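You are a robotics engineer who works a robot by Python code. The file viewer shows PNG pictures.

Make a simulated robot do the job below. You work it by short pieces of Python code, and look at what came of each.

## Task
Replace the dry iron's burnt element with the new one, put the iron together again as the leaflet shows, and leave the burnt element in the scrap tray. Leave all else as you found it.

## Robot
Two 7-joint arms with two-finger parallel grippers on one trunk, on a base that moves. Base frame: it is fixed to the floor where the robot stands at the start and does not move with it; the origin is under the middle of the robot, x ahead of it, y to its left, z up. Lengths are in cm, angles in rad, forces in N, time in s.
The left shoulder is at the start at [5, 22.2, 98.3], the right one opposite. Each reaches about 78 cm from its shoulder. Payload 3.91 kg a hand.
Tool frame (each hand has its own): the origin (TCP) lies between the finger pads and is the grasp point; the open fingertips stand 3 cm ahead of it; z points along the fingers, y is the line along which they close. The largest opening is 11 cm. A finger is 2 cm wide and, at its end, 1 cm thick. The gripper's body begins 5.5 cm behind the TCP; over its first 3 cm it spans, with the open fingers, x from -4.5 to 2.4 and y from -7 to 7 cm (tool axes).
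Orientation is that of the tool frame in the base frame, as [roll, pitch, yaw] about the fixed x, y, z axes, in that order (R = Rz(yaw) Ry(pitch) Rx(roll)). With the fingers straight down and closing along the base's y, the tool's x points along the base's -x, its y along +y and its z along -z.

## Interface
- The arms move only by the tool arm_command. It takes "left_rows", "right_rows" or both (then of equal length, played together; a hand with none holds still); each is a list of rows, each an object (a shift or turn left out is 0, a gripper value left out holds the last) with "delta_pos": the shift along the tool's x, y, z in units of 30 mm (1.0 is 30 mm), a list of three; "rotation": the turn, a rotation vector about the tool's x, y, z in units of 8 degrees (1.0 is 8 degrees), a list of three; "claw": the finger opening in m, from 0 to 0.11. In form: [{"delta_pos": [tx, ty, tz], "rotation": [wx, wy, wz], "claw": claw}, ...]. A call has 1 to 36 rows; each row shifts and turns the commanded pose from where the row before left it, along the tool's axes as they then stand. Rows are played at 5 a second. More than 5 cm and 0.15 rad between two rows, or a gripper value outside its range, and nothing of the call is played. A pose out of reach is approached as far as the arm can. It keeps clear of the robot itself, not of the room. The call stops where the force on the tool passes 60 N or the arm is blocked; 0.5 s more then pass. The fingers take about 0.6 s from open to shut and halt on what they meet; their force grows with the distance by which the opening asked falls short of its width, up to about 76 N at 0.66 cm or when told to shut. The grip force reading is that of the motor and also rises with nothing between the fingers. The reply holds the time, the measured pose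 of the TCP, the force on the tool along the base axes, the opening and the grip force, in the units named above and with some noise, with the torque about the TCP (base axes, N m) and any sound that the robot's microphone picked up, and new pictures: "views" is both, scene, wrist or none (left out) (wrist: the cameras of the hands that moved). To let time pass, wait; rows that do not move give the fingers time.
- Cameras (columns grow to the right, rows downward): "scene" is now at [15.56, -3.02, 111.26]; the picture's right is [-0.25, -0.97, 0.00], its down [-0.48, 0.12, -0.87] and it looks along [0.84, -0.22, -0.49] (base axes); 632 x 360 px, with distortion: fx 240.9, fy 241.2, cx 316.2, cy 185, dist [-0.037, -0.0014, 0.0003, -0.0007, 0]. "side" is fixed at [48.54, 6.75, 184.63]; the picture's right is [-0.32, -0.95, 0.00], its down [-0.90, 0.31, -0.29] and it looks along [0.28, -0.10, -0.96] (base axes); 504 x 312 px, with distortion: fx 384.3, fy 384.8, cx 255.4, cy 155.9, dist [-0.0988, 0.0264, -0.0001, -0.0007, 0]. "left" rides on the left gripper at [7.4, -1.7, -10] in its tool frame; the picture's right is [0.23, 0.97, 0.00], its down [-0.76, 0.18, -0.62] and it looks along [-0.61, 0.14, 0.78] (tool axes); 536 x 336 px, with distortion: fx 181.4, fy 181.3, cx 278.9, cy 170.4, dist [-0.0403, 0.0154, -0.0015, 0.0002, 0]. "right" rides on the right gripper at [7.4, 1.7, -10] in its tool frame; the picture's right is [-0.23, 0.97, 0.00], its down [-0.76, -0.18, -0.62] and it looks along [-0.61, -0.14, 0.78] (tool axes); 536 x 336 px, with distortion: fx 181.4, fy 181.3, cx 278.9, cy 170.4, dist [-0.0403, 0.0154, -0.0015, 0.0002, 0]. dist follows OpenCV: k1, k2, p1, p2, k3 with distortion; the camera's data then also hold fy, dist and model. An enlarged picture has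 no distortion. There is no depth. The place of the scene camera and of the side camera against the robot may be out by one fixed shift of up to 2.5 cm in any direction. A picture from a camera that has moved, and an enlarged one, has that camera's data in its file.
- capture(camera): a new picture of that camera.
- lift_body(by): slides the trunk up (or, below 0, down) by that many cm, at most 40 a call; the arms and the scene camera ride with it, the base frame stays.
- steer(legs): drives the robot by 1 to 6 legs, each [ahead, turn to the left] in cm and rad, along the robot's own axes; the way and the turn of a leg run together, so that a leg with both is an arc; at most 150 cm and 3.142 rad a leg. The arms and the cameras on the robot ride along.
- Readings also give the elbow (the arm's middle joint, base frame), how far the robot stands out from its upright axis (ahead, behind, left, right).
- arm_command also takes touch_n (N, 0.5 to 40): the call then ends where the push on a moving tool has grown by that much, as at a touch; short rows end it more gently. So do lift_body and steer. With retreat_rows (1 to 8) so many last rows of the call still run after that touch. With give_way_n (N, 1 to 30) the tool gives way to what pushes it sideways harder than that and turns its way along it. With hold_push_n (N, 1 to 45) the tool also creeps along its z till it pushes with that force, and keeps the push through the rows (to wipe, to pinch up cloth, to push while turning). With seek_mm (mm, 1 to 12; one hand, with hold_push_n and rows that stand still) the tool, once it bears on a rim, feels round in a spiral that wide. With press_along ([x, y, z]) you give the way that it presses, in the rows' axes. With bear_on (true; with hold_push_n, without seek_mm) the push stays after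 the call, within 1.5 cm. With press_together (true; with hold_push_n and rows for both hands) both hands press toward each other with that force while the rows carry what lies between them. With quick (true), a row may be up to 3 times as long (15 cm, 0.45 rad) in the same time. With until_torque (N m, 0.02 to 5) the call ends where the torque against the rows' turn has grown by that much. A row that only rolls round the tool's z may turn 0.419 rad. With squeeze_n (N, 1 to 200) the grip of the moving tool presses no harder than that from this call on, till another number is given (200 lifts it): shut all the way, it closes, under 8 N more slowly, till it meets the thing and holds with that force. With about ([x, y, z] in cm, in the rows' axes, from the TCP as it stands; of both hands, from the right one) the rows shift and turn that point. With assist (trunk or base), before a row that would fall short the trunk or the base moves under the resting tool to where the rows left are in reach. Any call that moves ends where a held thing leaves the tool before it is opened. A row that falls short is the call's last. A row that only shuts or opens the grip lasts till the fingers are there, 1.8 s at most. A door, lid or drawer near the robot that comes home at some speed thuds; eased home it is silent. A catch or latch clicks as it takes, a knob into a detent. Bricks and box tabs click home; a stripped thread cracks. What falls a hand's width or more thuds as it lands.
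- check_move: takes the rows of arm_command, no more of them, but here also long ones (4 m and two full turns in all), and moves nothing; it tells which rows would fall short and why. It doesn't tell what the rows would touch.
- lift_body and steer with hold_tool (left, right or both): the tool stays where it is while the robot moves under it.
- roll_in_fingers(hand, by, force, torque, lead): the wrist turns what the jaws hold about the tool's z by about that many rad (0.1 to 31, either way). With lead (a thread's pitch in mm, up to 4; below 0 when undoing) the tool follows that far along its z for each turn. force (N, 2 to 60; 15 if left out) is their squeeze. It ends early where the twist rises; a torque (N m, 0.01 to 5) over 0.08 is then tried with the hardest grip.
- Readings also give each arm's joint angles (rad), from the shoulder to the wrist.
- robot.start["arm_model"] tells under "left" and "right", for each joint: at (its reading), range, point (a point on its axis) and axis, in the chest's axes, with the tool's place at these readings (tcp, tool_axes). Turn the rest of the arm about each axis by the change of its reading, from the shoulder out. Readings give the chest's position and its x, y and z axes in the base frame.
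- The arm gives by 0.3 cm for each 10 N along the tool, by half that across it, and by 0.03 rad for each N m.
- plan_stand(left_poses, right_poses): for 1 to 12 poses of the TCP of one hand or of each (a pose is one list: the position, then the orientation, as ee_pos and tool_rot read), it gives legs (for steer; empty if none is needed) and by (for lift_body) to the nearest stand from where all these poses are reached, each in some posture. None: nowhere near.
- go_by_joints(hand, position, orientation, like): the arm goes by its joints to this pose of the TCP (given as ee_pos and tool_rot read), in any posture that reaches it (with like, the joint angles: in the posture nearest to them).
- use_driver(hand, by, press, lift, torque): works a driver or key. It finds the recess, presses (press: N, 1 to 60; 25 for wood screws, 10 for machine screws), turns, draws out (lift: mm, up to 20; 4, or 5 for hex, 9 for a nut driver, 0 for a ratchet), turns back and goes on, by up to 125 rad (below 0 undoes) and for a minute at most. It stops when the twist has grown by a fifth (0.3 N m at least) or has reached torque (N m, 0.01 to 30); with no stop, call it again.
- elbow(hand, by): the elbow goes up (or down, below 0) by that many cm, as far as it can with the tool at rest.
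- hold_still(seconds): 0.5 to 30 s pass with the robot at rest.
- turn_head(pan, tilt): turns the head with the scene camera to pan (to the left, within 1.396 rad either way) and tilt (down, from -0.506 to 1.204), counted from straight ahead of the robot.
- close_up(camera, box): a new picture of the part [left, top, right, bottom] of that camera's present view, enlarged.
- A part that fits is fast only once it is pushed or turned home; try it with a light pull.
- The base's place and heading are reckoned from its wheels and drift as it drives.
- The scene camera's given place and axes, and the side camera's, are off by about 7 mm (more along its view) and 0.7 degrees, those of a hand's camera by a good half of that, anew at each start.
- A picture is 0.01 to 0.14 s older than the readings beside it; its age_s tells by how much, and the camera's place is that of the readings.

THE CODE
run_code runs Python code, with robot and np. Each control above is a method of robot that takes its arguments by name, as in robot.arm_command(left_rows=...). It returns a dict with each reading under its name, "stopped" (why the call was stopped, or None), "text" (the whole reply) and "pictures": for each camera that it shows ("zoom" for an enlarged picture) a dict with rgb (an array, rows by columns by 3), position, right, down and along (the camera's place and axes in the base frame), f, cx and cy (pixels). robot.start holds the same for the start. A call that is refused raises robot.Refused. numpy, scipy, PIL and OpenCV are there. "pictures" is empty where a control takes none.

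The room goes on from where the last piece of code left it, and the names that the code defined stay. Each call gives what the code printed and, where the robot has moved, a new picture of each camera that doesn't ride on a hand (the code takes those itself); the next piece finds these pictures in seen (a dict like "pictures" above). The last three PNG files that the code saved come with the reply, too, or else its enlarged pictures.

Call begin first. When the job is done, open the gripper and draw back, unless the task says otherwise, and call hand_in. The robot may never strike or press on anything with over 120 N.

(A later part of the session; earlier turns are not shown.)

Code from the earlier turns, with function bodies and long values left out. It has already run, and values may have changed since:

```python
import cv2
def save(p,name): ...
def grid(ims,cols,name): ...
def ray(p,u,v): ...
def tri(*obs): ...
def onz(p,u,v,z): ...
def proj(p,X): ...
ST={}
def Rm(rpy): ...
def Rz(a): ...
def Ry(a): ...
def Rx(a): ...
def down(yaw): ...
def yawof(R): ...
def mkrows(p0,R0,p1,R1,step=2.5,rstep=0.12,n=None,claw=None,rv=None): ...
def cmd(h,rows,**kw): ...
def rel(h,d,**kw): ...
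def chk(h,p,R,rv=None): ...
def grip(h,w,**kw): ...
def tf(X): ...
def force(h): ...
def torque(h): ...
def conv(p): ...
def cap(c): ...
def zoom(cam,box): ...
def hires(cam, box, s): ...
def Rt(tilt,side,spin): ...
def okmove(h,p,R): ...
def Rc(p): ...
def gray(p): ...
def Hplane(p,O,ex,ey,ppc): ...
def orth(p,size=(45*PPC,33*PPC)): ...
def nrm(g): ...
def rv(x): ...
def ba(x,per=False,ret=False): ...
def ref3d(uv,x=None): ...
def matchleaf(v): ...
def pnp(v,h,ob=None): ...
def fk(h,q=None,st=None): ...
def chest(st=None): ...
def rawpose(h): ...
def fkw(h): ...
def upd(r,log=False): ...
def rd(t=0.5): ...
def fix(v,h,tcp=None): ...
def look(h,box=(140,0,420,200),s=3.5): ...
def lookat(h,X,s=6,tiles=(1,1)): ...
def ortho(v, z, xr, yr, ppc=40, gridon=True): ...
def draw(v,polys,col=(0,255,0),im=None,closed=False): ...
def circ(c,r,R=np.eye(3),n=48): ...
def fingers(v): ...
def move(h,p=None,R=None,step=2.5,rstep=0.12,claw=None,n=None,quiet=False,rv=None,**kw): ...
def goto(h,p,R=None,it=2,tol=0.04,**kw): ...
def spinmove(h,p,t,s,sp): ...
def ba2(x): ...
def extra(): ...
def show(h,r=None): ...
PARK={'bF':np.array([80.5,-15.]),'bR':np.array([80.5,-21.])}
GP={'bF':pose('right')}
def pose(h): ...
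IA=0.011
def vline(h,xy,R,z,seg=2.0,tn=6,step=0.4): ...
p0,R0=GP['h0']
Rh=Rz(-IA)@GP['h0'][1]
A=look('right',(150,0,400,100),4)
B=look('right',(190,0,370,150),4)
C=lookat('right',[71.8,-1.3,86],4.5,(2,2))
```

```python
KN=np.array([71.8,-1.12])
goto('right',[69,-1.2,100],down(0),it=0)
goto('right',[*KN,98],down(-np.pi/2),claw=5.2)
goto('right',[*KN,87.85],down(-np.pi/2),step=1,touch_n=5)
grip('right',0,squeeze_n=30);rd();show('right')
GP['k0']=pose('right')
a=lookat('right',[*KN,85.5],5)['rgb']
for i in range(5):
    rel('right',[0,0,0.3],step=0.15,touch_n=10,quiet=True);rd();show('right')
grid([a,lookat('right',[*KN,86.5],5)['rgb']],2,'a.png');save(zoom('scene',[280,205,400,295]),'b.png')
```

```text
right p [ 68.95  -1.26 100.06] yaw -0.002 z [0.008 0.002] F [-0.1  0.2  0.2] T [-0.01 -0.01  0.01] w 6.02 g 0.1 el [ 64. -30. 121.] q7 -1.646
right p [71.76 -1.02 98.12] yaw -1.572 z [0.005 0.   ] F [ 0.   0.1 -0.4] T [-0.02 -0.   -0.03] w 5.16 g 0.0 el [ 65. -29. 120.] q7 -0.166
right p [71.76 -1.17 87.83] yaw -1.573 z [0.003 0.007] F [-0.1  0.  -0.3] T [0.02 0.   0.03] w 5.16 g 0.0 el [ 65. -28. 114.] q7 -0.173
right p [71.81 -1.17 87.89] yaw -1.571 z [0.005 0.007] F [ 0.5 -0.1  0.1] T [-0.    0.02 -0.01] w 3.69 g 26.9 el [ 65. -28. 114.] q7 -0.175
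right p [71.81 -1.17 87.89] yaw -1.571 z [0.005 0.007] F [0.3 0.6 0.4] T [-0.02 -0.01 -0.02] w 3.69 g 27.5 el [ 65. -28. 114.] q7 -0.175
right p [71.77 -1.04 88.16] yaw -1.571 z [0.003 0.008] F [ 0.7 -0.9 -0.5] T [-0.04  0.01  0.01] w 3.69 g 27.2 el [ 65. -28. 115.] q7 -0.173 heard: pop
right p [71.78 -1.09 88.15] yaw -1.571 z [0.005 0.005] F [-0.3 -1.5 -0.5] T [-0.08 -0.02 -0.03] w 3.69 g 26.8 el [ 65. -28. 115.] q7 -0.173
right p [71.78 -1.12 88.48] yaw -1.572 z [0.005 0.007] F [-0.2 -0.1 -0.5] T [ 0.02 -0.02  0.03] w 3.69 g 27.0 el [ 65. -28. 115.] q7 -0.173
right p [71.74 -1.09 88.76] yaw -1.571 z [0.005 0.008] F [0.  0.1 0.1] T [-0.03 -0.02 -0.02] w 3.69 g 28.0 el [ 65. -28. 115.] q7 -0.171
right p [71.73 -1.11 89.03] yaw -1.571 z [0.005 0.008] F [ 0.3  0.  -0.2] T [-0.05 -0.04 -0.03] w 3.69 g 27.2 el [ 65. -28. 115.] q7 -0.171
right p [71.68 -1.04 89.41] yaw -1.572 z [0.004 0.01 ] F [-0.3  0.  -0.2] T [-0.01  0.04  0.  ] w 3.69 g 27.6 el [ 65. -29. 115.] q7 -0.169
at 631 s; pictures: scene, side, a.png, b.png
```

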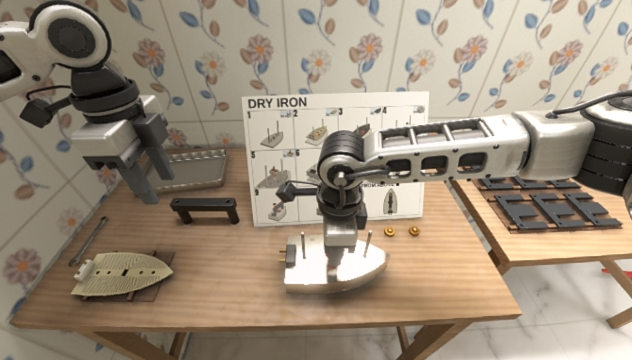

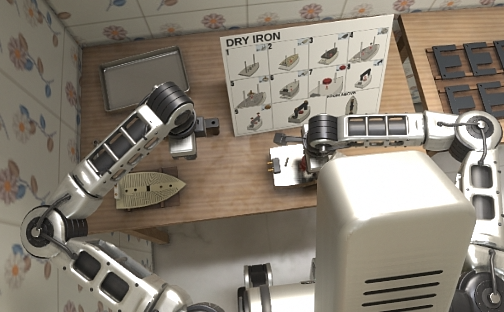

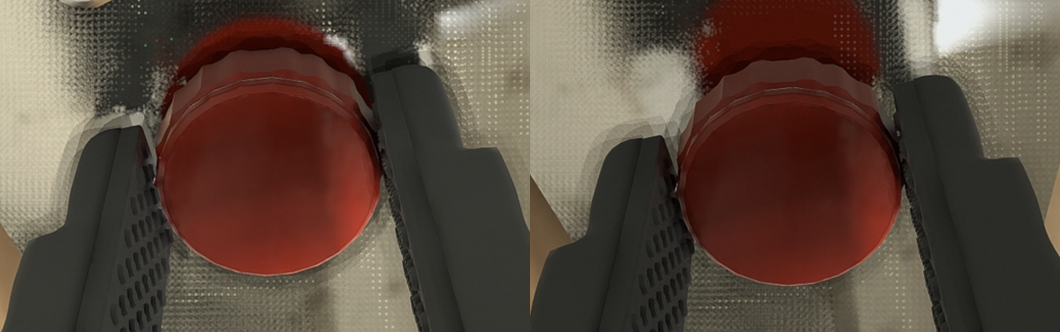

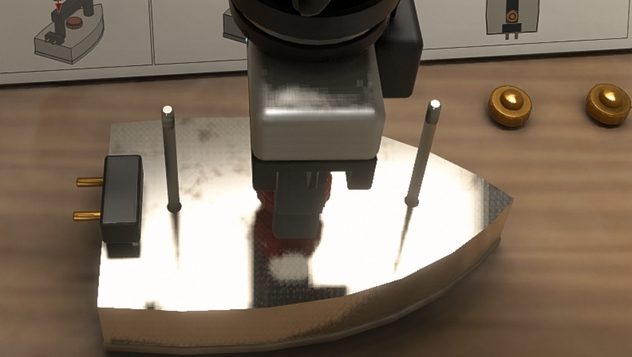

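```python
goto('right',[*KN,99],GP['k0'][1],it=0,step=1.5)
PARK['k']=np.array([75.,-19.])
goto('right',[*PARK['k'],99],down(0),it=0)
goto('right',[*PARK['k'],84.2],down(0),it=1)
rel('right',[0,0,-1.6],step=0.1,touch_n=2.5);rd();show('right')
GP['k1']=pose('right')
grip('right',5.0);rd()
rel('right',[0,0,16])
goto('right',[78,0,100],down(0),claw=11,it=0);A=lookat('right',[*KN,85],6,(1,1))
goto('right',[68,-1.3,98],Rt(0.4,0,0),it=0);C=lookat('right',[71.8,-1.3,85],6,(1,1))
grid([A['rgb'],C['rgb'],ortho(A,85.4,(70,74),(-3,1),80),ortho(C,85.4,(70,74),(-3,1),80)],2,'a.png')
```

```text
right p [71.83 -1.16 98.81] yaw -1.563 z [0.006 0.001] F [-0.3 -0.2 -0.3] T [0.02 0.01 0.  ] w 3.69 g 27.5 el [ 65. -29. 120.] q7 -0.182
right p [ 75.08 -18.93  99.  ] yaw -0.002 z [-0.006  0.003] F [-0.4 -0.  -0.2] T [ 0.04 -0.01 -0.01] w 3.69 g 27.6 el [ 57. -41. 119.] q7 -2.189
right p [ 75.1  -18.94  84.25] yaw 0.005 z [ 0.002 -0.008] F [-0.1 -0.   0.1] T [ 0.01  0.02 -0.01] w 3.69 g 28.1 el [ 58. -40. 114.] q7 -2.189
right p [ 75.15 -18.91  83.16] yaw 0.007 z [ 0.001 -0.007] F [ 0.  -0.6 -0.2] T [-0.02 -0.   -0.01] w 3.69 g 27.5 el [ 58. -40. 113.] q7 -2.194 STOP stopped in row 13 (right hand): the force on the tool changed by as much as was asked; the commanded pose now 
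right p [ 75.16 -18.89  83.16] yaw 0.007 z [ 0.002 -0.006] F [-0.2  0.3 -0.4] T [ 0.    0.   -0.01] w 3.69 g 26.8 el [ 58. -40. 113.] q7 -2.194
right p [ 75.15 -18.92  83.15] yaw 0.006 z [ 0.001 -0.007] F [-0. -0. -0.] T [ 0.03 -0.   -0.02] w 4.99 g 0.0 el [ 58. -40. 113.] q7 -2.194
right p [ 75.21 -19.04  99.19] yaw 0.005 z [ 0.002 -0.006] F [ 0.5 -0.3  0. ] T [-0.    0.02 -0.01] w 4.99 g 0.0 el [ 57. -41. 119.] q7 -2.194
right p [77.95  0.04 99.94] yaw -0.002 z [0.001 0.001] F [-0.   0.  -0.4] T [ 0.01 -0.04  0.  ] w 10.99 g 0.1 el [ 66. -26. 120.] q7 -1.936
right p [67.99 -1.22 98.24] yaw -0.004 z [0.387 0.007] F [-0.2 -0.2  0.4] T [-0.04  0.    0.04] w 10.99 g 0.1 el [ 65. -30. 121.] q7 -1.304
at 651 s; pictures: scene, side, a.png
```

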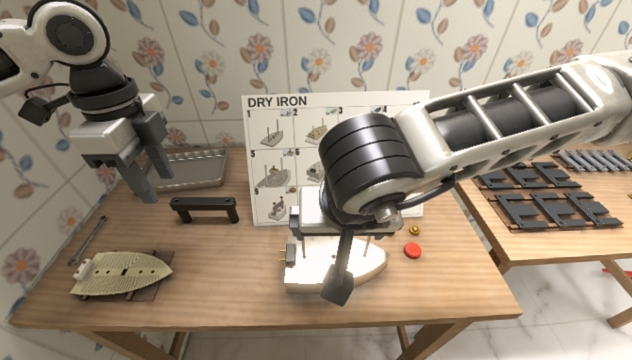

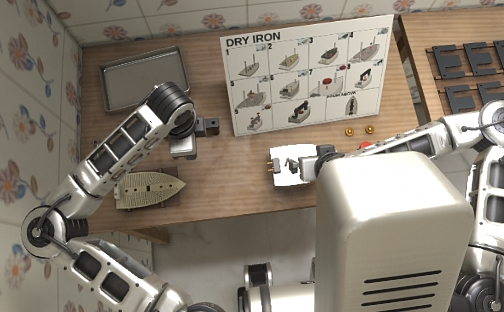

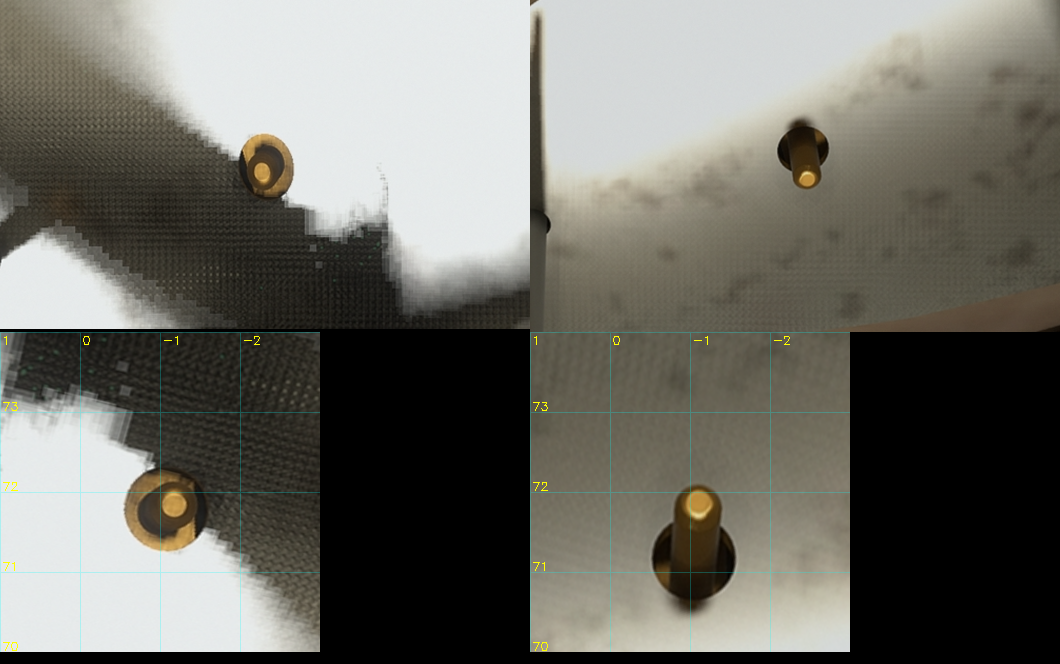

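```python
Rcv=down(-np.pi/2+0.012)
goto('right',[70,-1.5,101],down(0),it=0)
goto('right',[71.82,-1.5,98],Rcv,claw=11)
goto('right',[71.82,-1.5,88.3],Rcv,step=1,touch_n=4)
v=look('right',(160,40,420,170),4);save(draw(v,fingers(v)),'a.png')
save(ortho(v,84.55,(65,79),(-5,5),60),'b.png');save(zoom('scene',[280,185,400,295]),'c.png')
```

```text
right p [ 69.95  -1.48 101.02] yaw -0.001 z [ 0.001 -0.006] F [-0.2 -0.4 -0. ] T [-0.01  0.04 -0.01] w 10.99 g 0.1 el [ 64. -30. 121.] q7 -1.688
right p [71.76 -1.43 97.95] yaw -1.560 z [0. 0.] F [-0.1 -0.1 -0.1] T [ 0.01 -0.01 -0.01] w 10.99 g 0.0 el [ 65. -29. 120.] q7 -0.187
right p [71.92 -1.36 88.32] yaw -1.552 z [ 0.001 -0.   ] F [-0.3  0.2  0.3] T [0.02 0.   0.  ] w 10.99 g 0.0 el [ 65. -28. 116.] q7 -0.195
at 665 s; pictures: scene, side, a.png, b.png, c.png
```

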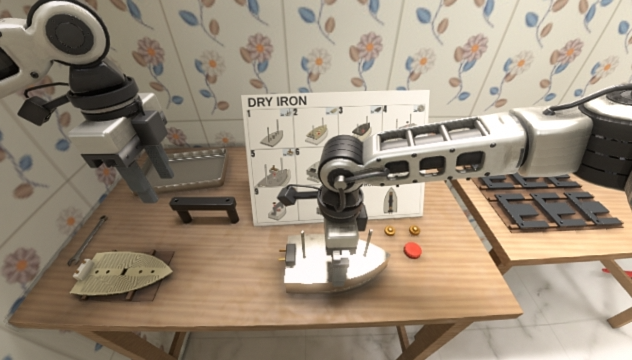

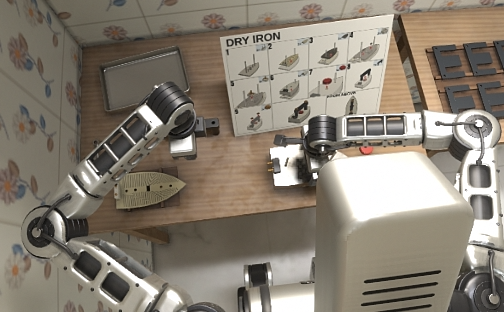

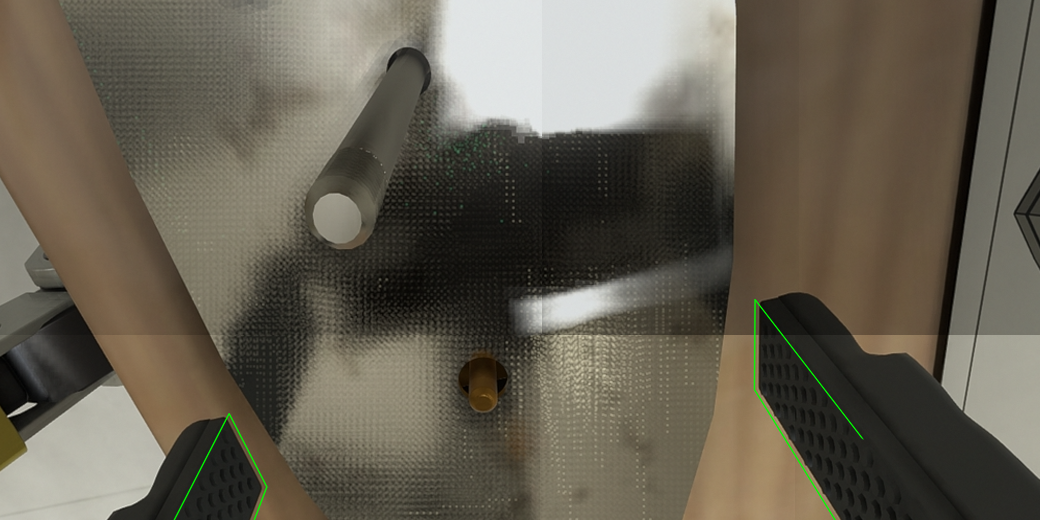

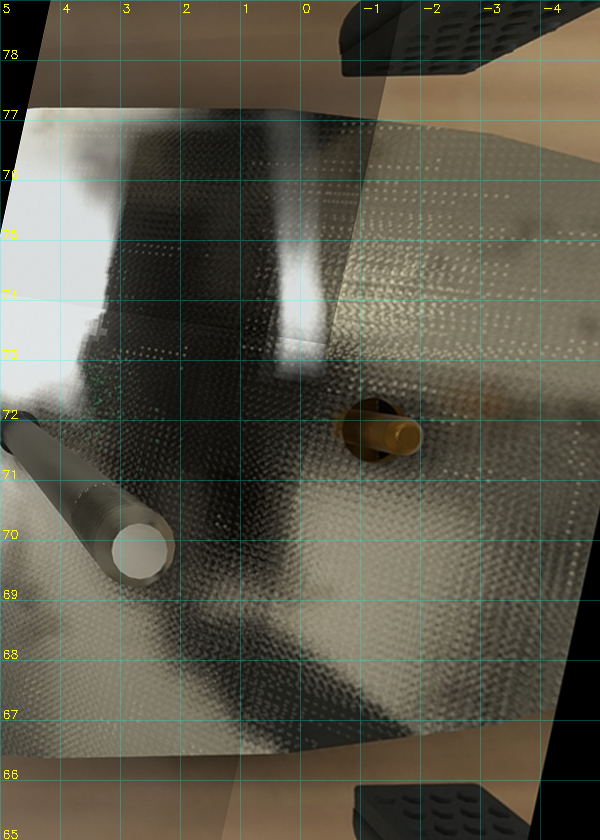

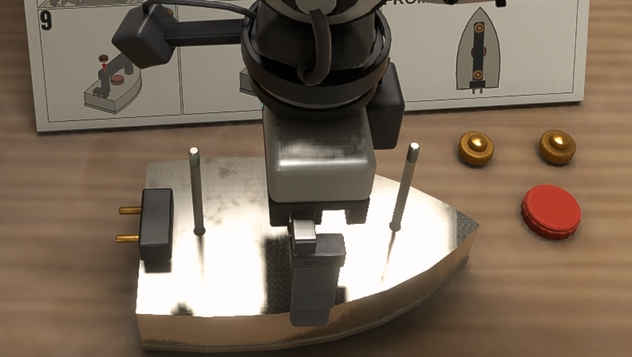

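```python
goto('right',[71.83,-1.5,88.3],Rcv)
move('right',[71.83,-1.5,85.9],Rcv,step=0.3,touch_n=3);rd();show('right')
move('right',[71.81,0.9,85.9],Rcv,step=0.3,touch_n=3);rd();show('right')
v=look('right',(160,20,420,170),4);save(draw(v,fingers(v)),'a.png');save(zoom('scene',[280,185,400,295]),'c.png')
```

```text
right p [71.76 -1.57 88.32] yaw -1.559 z [-0.001 -0.001] F [-0.1 -0.2  0.2] T [-0.01 -0.    0.01] w 10.99 g 0.0 el [ 65. -29. 115.] q7 -0.185
right p [71.82 -1.56 85.88] yaw -1.558 z [0.001 0.009] F [-0.1  0.4  0. ] T [-0.03  0.01  0.  ] w 10.99 g 0.0 el [ 65. -28. 114.] q7 -0.194
right p [71.83 -1.55 85.89] yaw -1.558 z [0.001 0.009] F [ 0.  -0.3  0.4] T [ 0.    0.03 -0.02] w 10.99 g 0.1 el [ 65. -28. 114.] q7 -0.194
right p [71.83  0.95 85.78] yaw -1.558 z [-0.001  0.   ] F [ 0.3 -0.6 -0.3] T [ 0.   -0.02 -0.02] w 10.99 g 0.2 el [ 65. -26. 114.] q7 -0.173
right p [71.83  0.95 85.78] yaw -1.558 z [-0.001  0.   ] F [ 0.2 -0.4 -0.1] T [-0.    0.05  0.03] w 10.99 g 0.0 el [ 65. -26. 114.] q7 -0.173
at 674 s; pictures: scene, side, a.png, c.png
```

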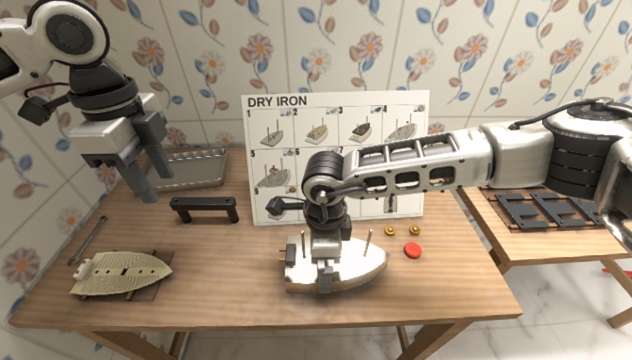

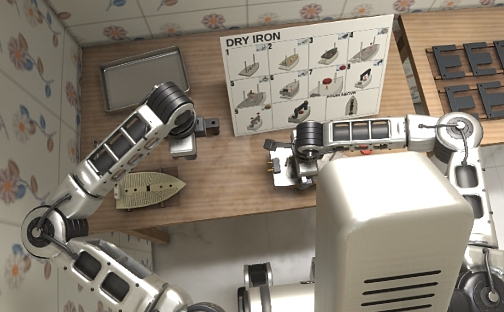

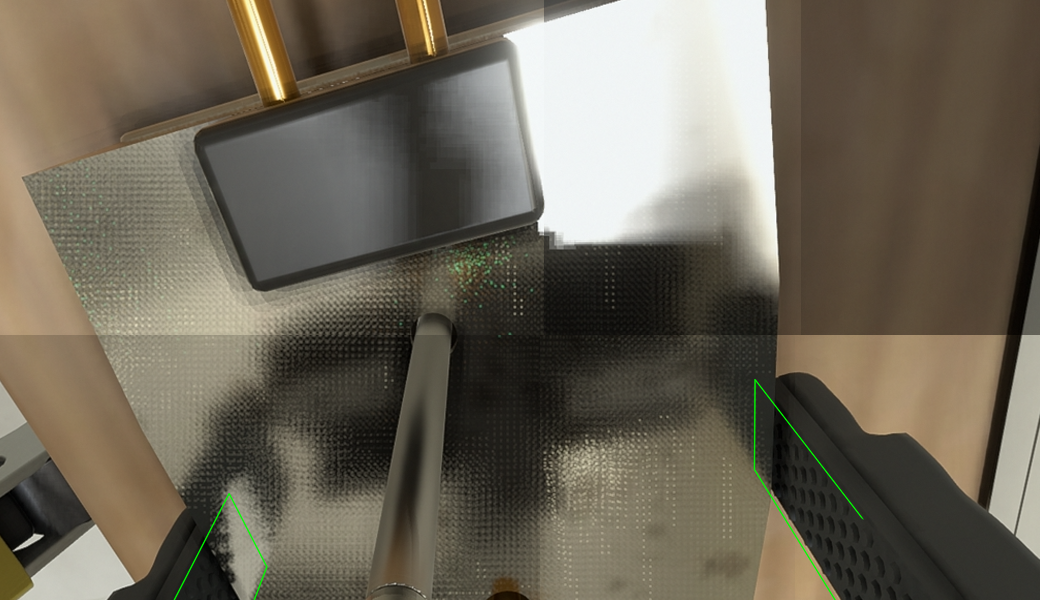

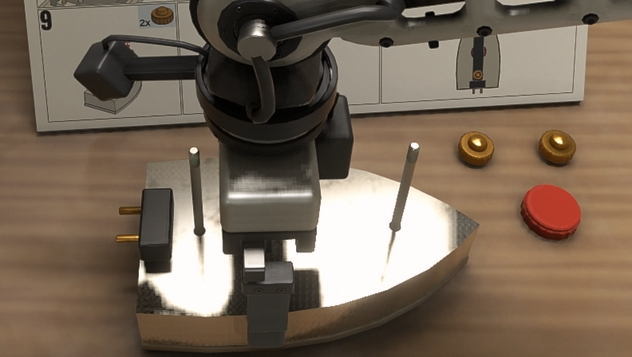

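```python
grip('right',0,squeeze_n=40);rd();show('right')
GP['c0']=pose('right');REF={'c0':look('right',(160,20,420,190),4)}
p0,R0=GP['c0']
ok=vline('right',p0[:2],R0,87,seg=0.6,tn=8,step=0.2)
if ok: ok=vline('right',p0[:2],R0,91,seg=2,tn=5)
save(zoom('scene',[270,170,410,300]),'c.png');save(look('right',(160,20,420,190),4),'a.png')
```

```text
right p [71.83  0.96 85.78] yaw -1.558 z [-0.001  0.   ] F [-0.3 -0.   0.1] T [-0.02 -0.    0.  ] w 10.7 g 38.2 el [ 65. -26. 114.] q7 -0.173
right p [71.83  0.95 85.78] yaw -1.558 z [-0.001  0.   ] F [ 0.1 -0.1 -0. ] T [ 0.02 -0.03 -0.01] w 10.7 g 37.9 el [ 65. -26. 114.] q7 -0.173
right p [71.89  1.01 86.33] yaw -1.558 z [0.    0.001] F [ 0.1  0.3 -2.9] T [0.01 0.01 0.01] w 10.7 g 38.0 el [ 66. -26. 114.] q7 -0.171
right p [71.88  0.93 87.08] yaw -1.558 z [0.001 0.001] F [-0.1  0.3 -3. ] T [0.   0.04 0.01] w 10.7 g 38.0 el [ 66. -26. 114.] q7 -0.171
right p [71.76  0.85 89.04] yaw -1.561 z [-0. -0.] F [-0.1  0.1 -2.7] T [-0.    0.05  0.  ] w 10.7 g 38.3 el [ 66. -26. 116.] q7 -0.161
right p [71.9   0.94 91.  ] yaw -1.559 z [-0.  0.] F [ 0.1  0.1 -2.8] T [ 0.   -0.01  0.  ] w 10.7 g 38.6 el [ 66. -26. 117.] q7 -0.164
at 683 s; pictures: scene, side, c.png, a.png
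```

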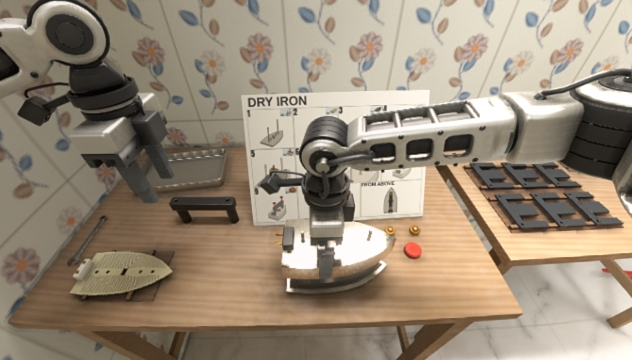

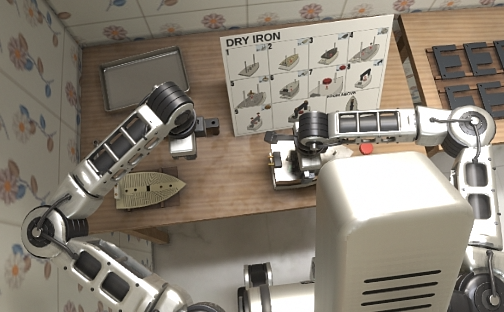

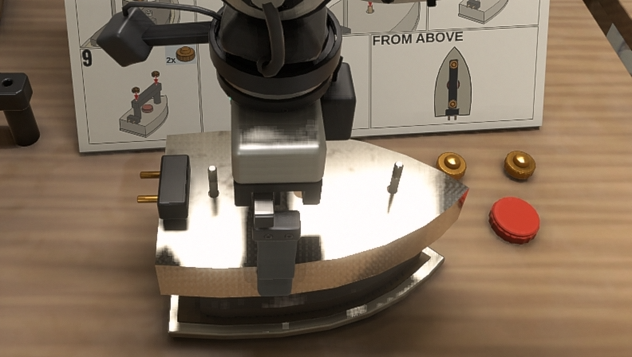

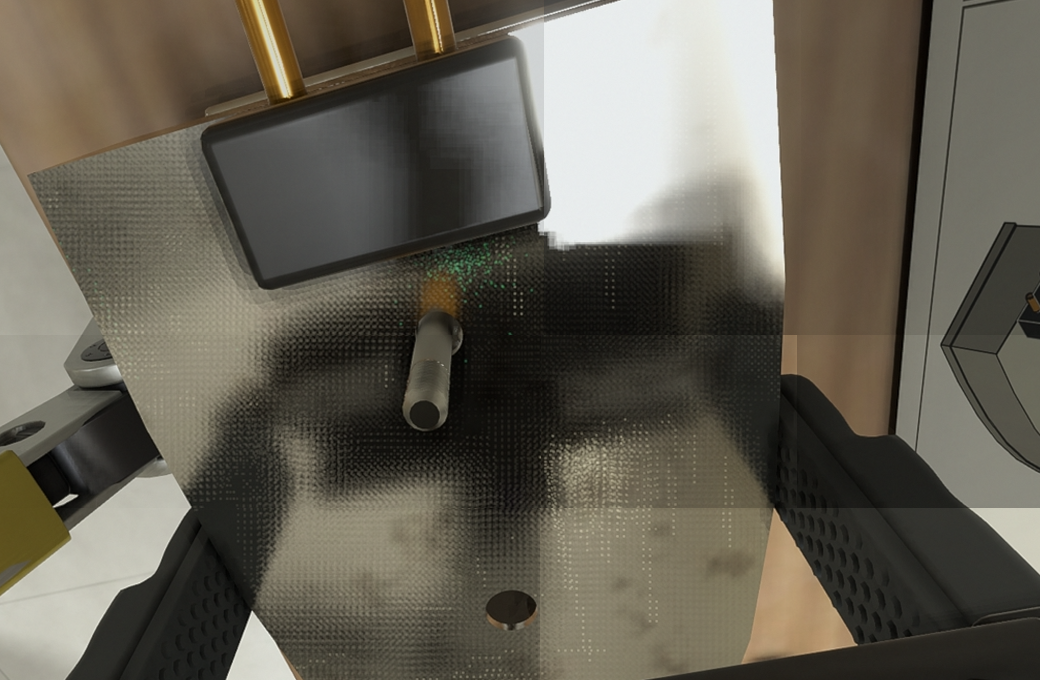

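```python
ok=vline('right',p0[:2],R0,93.3,seg=2.5,tn=5);REF['c1']=look('right',(160,20,420,190),4)
if ok: ok=vline('right',p0[:2],R0,99.6,seg=3.2,tn=5)
save(zoom('scene',[270,150,410,300]),'c.png')
if ok:
    PARK['c']=np.array([72.,-30.3])
    goto('right',[71,-25,99.6],R0,it=0,step=1.5)
    goto('right',[*PARK['c'],99.6],down(0),it=0,rstep=0.08)
    goto('right',[*PARK['c'],87],down(0),it=1,step=1.5,touch_n=5)
save(zoom('scene',[270,200,410,300]),'a.png')
```

```text
right p [71.72  0.97 93.23] yaw -1.559 z [-0.    -0.001] F [-0.2 -0.2 -2.8] T [ 0.01 -0.01  0.01] w 10.7 g 37.7 el [ 66. -26. 118.] q7 -0.157
right p [71.96  1.02 96.48] yaw -1.560 z [0.001 0.001] F [ 0.   0.2 -3.3] T [ 0.01  0.03 -0.01] w 10.7 g 38.0 el [ 65. -27. 119.] q7 -0.164
right p [71.8   0.9  99.48] yaw -1.550 z [ 0.001 -0.001] F [-0.1 -0.  -3.2] T [ 0.03 -0.    0.  ] w 10.7 g 37.6 el [ 66. -27. 121.] q7 -0.175
right p [ 70.9  -24.96  99.61] yaw -1.558 z [-0.001 -0.007] F [-0.1 -0.2 -2.9] T [-0.03  0.03  0.02] w 10.7 g 37.9 el [ 51. -46. 120.] q7 -0.716
right p [ 71.93 -30.37  99.73] yaw -0.009 z [0.001 0.007] F [ 0.1 -0.3 -3.3] T [-0.03 -0.02  0.04] w 10.7 g 37.9 el [ 48. -47. 119.] q7 -2.463
right p [ 72.02 -30.22  87.03] yaw 0.001 z [-0.001 -0.   ] F [ 0.1 -0.1 -2.8] T [0.02 0.02 0.  ] w 10.7 g 38.3 el [ 50. -46. 115.] q7 -2.456
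at 707 s; pictures: scene, side, c.png, a.png
```

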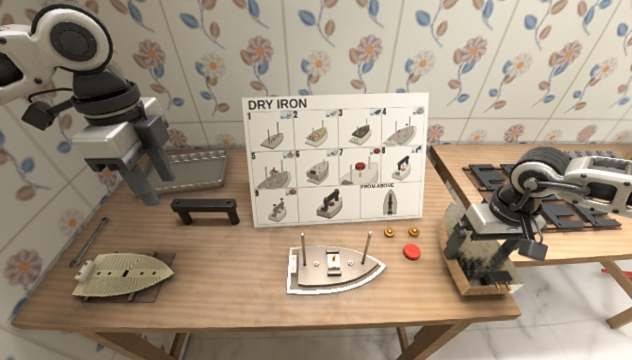

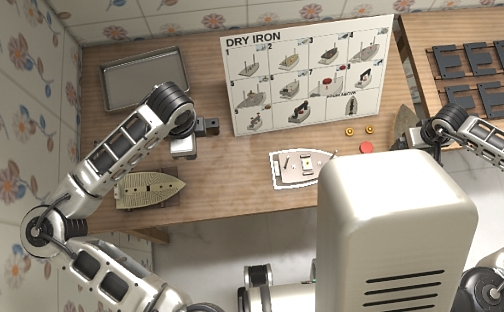

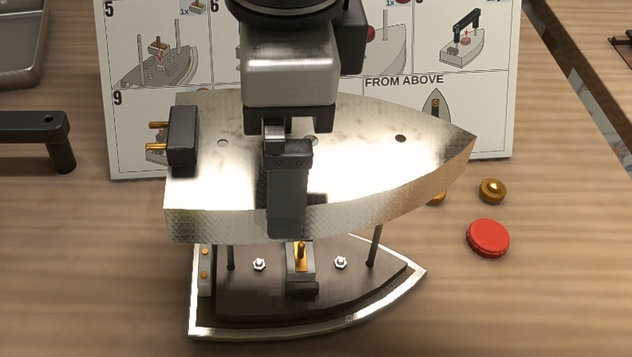

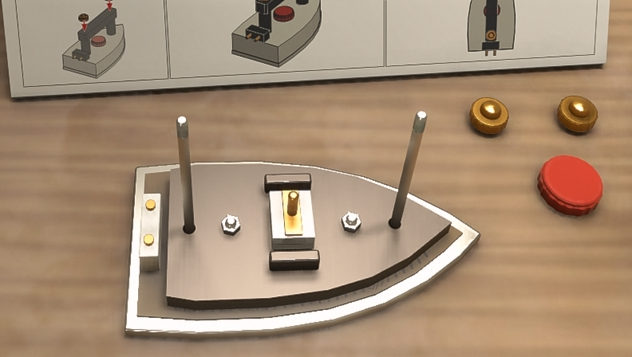

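```python
rel('right',[0,0,-2.8],step=0.15,touch_n=4);rd();show('right')
GP['c1']=pose('right')
v=look('right',(130,0,430,190),3);save(v,'a.png')
grip('right',11);rd();show('right')
rel('right',[2.5,0,0.1],step=0.4,touch_n=2);rel('right',[0,0,5],step=1)
goto('right',[74,-28,100],down(0),it=0)
```

```text
right p [ 72.03 -30.25  84.98] yaw 0.001 z [-0.001 -0.001] F [-0.3 -0.1 -1.4] T [0.04 0.03 0.01] w 10.7 g 37.7 el [ 50. -45. 115.] q7 -2.457 STOP stopped in row 17 (right hand): the force on the tool changed by as much as was asked; the commanded pose now 
right p [ 72.04 -30.26  84.97] yaw 0.001 z [-0.001 -0.001] F [ 0.2 -0.2 -2. ] T [ 0.07 -0.02  0.  ] w 10.7 g 38.2 el [ 50. -45. 115.] q7 -2.457
right p [ 72.08 -30.29  84.98] yaw 0.000 z [-0.001 -0.001] F [ 0.4 -0.1 -0.3] T [ 0.02  0.01 -0.02] w 11.01 g 0.1 el [ 50. -45. 115.] q7 -2.457
right p [ 72.06 -30.29  84.95] yaw 0.000 z [-0.002 -0.001] F [ 0.   0.3 -0.2] T [-0.01 -0.01  0.  ] w 11.01 g 0.1 el [ 50. -45. 115.] q7 -2.457
right p [ 74.55 -30.31  85.16] yaw 0.002 z [-0.001 -0.   ] F [-0.4 -0.1 -0.3] T [ 0.02 -0.03  0.  ] w 11.01 g 0.0 el [ 52. -45. 115.] q7 -2.506
right p [ 74.49 -30.41  90.12] yaw 0.002 z [-0.001 -0.002] F [-0.9  0.7 -0.4] T [-0.03  0.01  0.01] w 11.01 g 0.0 el [ 51. -46. 116.] q7 -2.505
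right p [ 74.05 -27.93  99.89] yaw 0.002 z [-0.002 -0.001] F [-0.1 -0.2 -0.1] T [-0.    0.01  0.01] w 11.01 g 0.0 el [ 51. -45. 119.] q7 -2.423
at 718 s; pictures: scene, side, a.png
```

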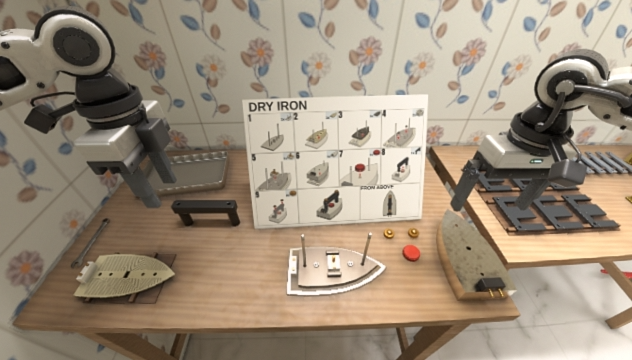

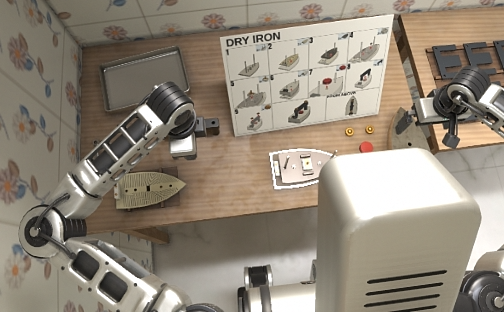

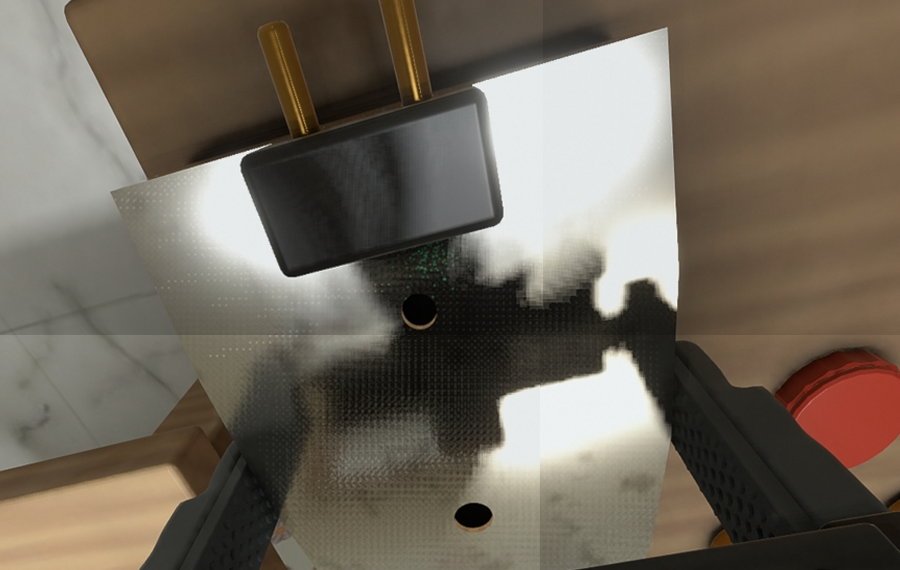

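```python
goto('right',[78.5,0,98],down(0),claw=11,it=0);A=look('right',(170,0,390,90),5)
goto('right',[71.8,-7,98],down(-np.pi/2),it=0);B=look('right',(200,0,370,130),5)
goto('right',[65,-1.3,93],Rt(0.6,0,0),it=0);C=lookat('right',[71.8,-1.3,83],5,(2,2))
save(A,'a.png');save(B,'b.png');save(C,'c.png')
INV=[A,B,C]
```

```text
right p [78.59 -0.08 98.15] yaw 0.001 z [-0.    -0.002] F [0.1 0.2 0.3] T [-0.   -0.03 -0.02] w 11.01 g 0.0 el [ 66. -26. 117.] q7 -1.958
right p [71.55 -6.91 97.94] yaw -1.569 z [0.006 0.001] F [-0.2 -0.1  0.2] T [-0.01  0.01 -0.01] w 11.01 g 0.1 el [ 63. -34. 118.] q7 -0.248
right p [65.15 -1.23 93.01] yaw -0.006 z [0.564 0.003] F [-0.1  0.2 -0.1] T [0.04 0.02 0.  ] w 11.01 g 0.1 el [ 66. -26. 119.] q7 -0.953
at 728 s; pictures: scene, side, a.png, b.png, c.png
```

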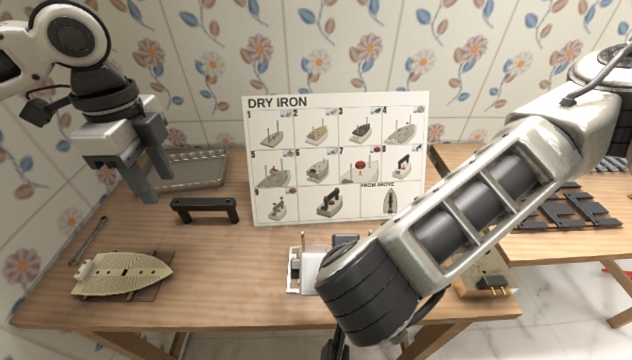

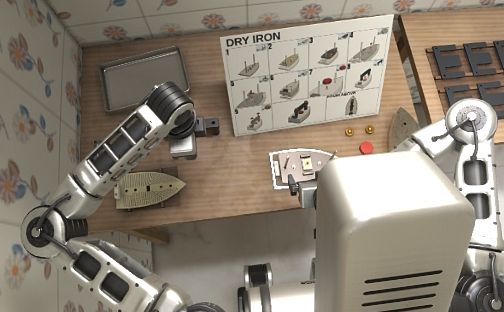

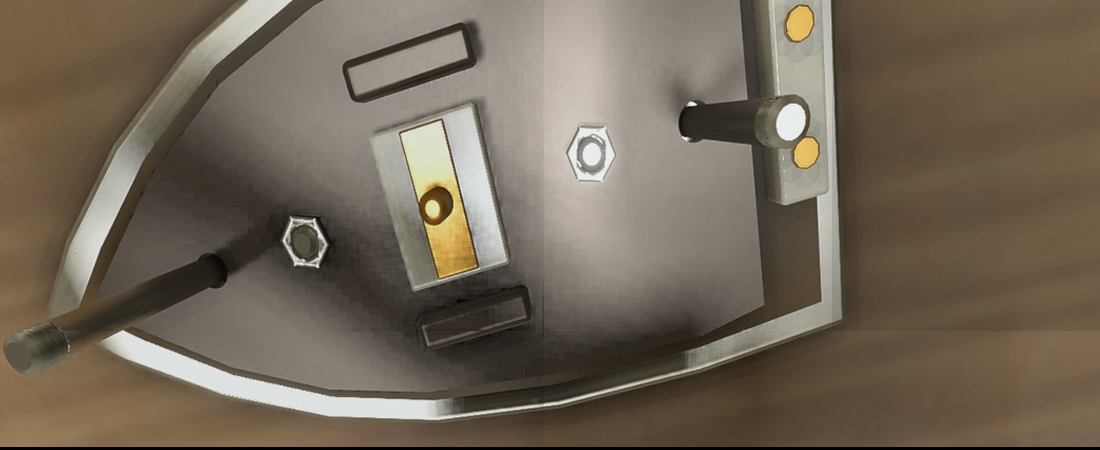

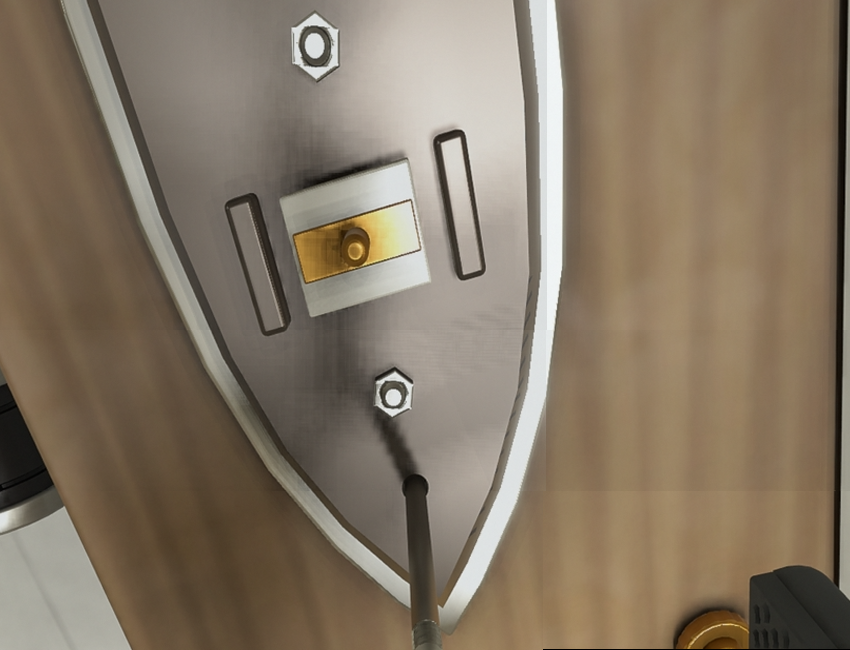

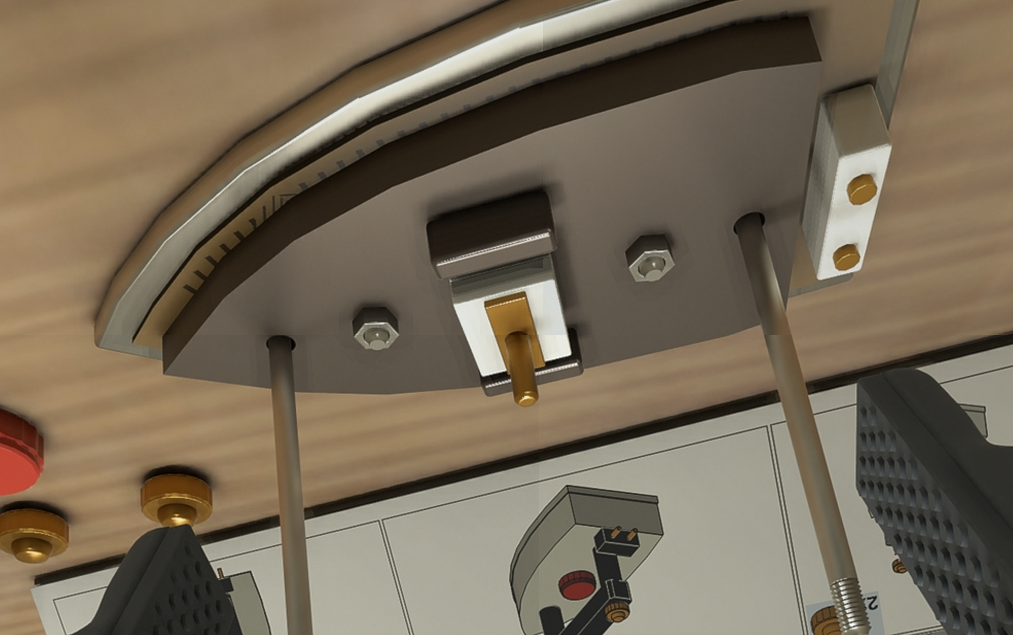

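```python
for n,o in dict(
 studR=((A,592,154),(B,315,45),(C,653,274)),studF=((A,302,243),(B,393,397),(C,377,340)),
 spindle=((A,432,208),(B,355,251),(C,526,398)),
 holeR=((A,693,121),(C,749,223)),holeF=((A,212,270),(B,414,485),(C,281,343)),
 th_nr=((A,474,103),(B,280,197),(C,554,279)),th_nf=((A,371,135),(B,310,317),(C,453,302)),th_fr=((A,510,261),(B,409,160),(C,570,356)),th_ff=((A,414,291),(B,430,281),(C,481,376)),
 lug_nr=((A,466,25),(B,226,201),(C,552,231)),lug_nf=((A,346,66),(B,264,334),(C,437,265)),
 plate_far=((A,763,304),(C,783,326)),plate_tip=((B,441,606),(C,163,373)),
 term1=((A,799,22),(C,863,191)),term2=((A,806,152),(C,847,259)),el_corner=((A,821,301),(C,830,280))
 ).items(): print(n,*tri(*o))
grid([ortho(v,82.35,(68,76),(-9,7),55) for v in (A,B,C)],1,'a.png')
```

```text
studR [71.814  2.308 82.778] [0.05, 0.08, 0.06]
studF [71.883 -4.744 82.69 ] [0.07, 0.09, 0.1]
spindle [71.847 -1.226 85.328] [0.06, 0.08, 0.07]
holeR [71.823  4.77  82.004] [0.06, 0.06]
holeF [71.915 -7.283 82.043] [0.08, 0.07, 0.07]
th_nr [70.361 -0.019 83.407] [0.05, 0.07, 0.05]
th_nf [70.357 -2.403 83.357] [0.07, 0.1, 0.05]
th_fr [73.321 -0.009 83.445] [0.05, 0.08, 0.05]
th_ff [73.348 -2.377 83.406] [0.08, 0.09, 0.04]
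lug_nr [69.116  0.16  83.197] [0.04, 0.05, 0.03]
lug_nf [69.151 -2.497 83.293] [0.05, 0.11, 0.09]
plate_far [75.789  5.934 82.372] [0.01, 0.01]
plate_tip [ 71.931 -10.777  82.079] [0.21, 0.21]
term1 [70.686  7.036 82.845] [0.04, 0.04]
term2 [72.929  7.067 82.828] [0.03, 0.03]
el_corner [76.342  7.671 80.875] [0.01, 0.01]
at 728 s; pictures: a.png
```

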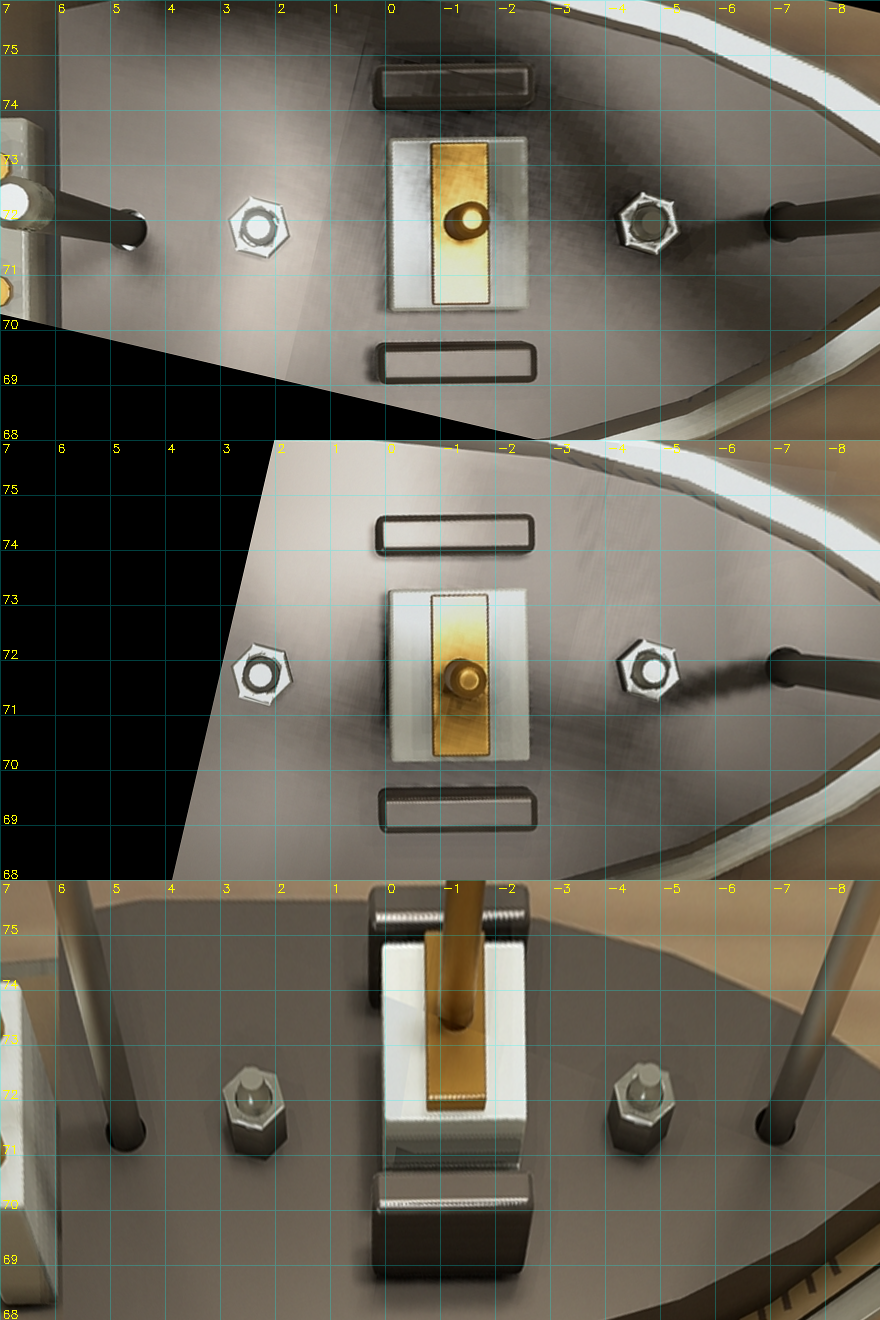

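```python
SP=np.array([71.84,-1.2]);HR=np.array([71.81,2.3]);HF=np.array([71.88,-4.73])
goto('right',[68,-1.2,100],down(0),it=0,claw=2.0)
goto('right',[*SP,98],down(-np.pi/2+0.01),it=1)
goto('right',[*SP,89],down(-np.pi/2+0.01),step=1,touch_n=4)
v=lookat('right',[*SP,85],6);a=draw(v,fingers(v)+[circ([*SP,85.33],0.17)])
goto('right',[*SP,86.85],down(-np.pi/2+0.01),step=0.4,touch_n=3)
v=lookat('right',[*SP,84],6);b=draw(v,fingers(v)+[circ([*SP,85.33],0.17)])
grid([a,b],2,'a.png');save(zoom('scene',[280,185,400,295]),'c.png')
```

```text
right p [ 68.1   -1.14 100.05] yaw -0.004 z [-0.004 -0.002] F [ 0.2 -0.1  0.1] T [0.01 0.01 0.  ] w 6.02 g 0.2 el [ 64. -30. 123.] q7 -1.628
right p [71.83 -1.29 98.01] yaw -1.560 z [0.002 0.001] F [-0.2 -0.1 -0. ] T [ 0.    0.   -0.04] w 2.0 g 0.0 el [ 65. -29. 122.] q7 -0.192
right p [71.84 -1.18 89.08] yaw -1.560 z [-0.006 -0.007] F [0.1 0.4 0.1] T [ 0.01  0.04 -0.01] w 2.0 g 0.0 el [ 65. -27. 118.] q7 -0.182
right p [71.86 -1.29 86.74] yaw -1.559 z [0.    0.006] F [ 0.5 -0.2  0. ] T [-0.   -0.03 -0.04] w 2.0 g 0.1 el [ 66. -28. 117.] q7 -0.183
at 746 s; pictures: scene, side, a.png, c.png
```

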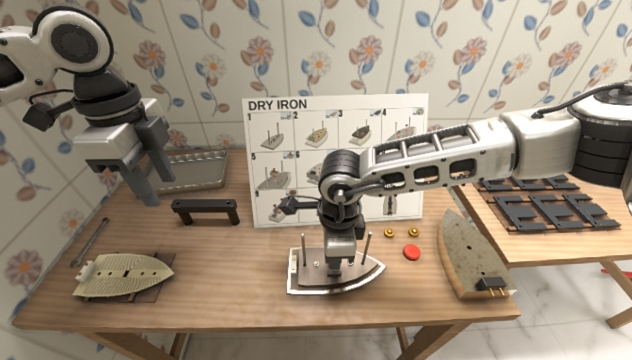

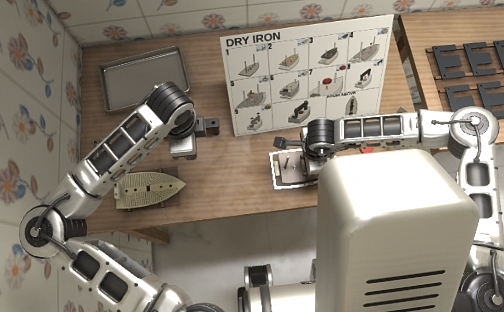

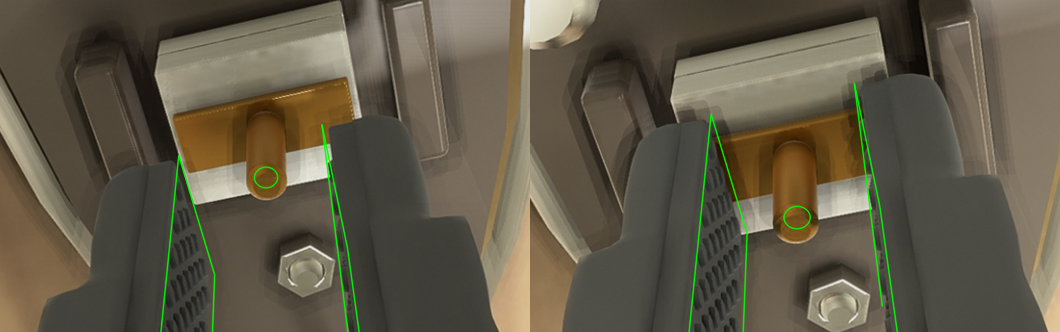

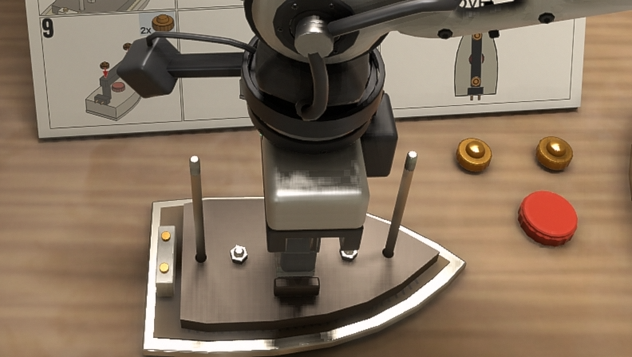

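```python
v=lookat('right',[*SP,83.5],6,(1,2))
pts3=[[71.883,-4.744,82.69],[71.847,-1.226,85.328],[70.361,-0.019,83.407],[73.321,-0.009,83.445],[71.814,2.308,82.778],[69.116,0.16,83.197]]
save(cv2.resize(draw(v,[[p] for p in pts3]+fingers(v)),None,fx=1.6,fy=1.6),'a.png')
print(rawpose('right')[0],pose('right')[0],fkw('right')[0],ST['chest position'])
grid([cv2.resize(draw(u,[[p] for p in pts3])[int(proj(u,pts3[1])[1])-60:int(proj(u,pts3[1])[1])+60,int(proj(u,pts3[1])[0])-60:int(proj(u,pts3[1])[0])+60],None,fx=3,fy=3) for u in INV],3,'b.png')
```

```text
[71.917 -1.256 86.68 ] [71.86  -1.29  86.743] [71.849 -1.302 86.74 ] [31.89, -3.81, 118.81]
at 746 s; pictures: a.png, b.png
```

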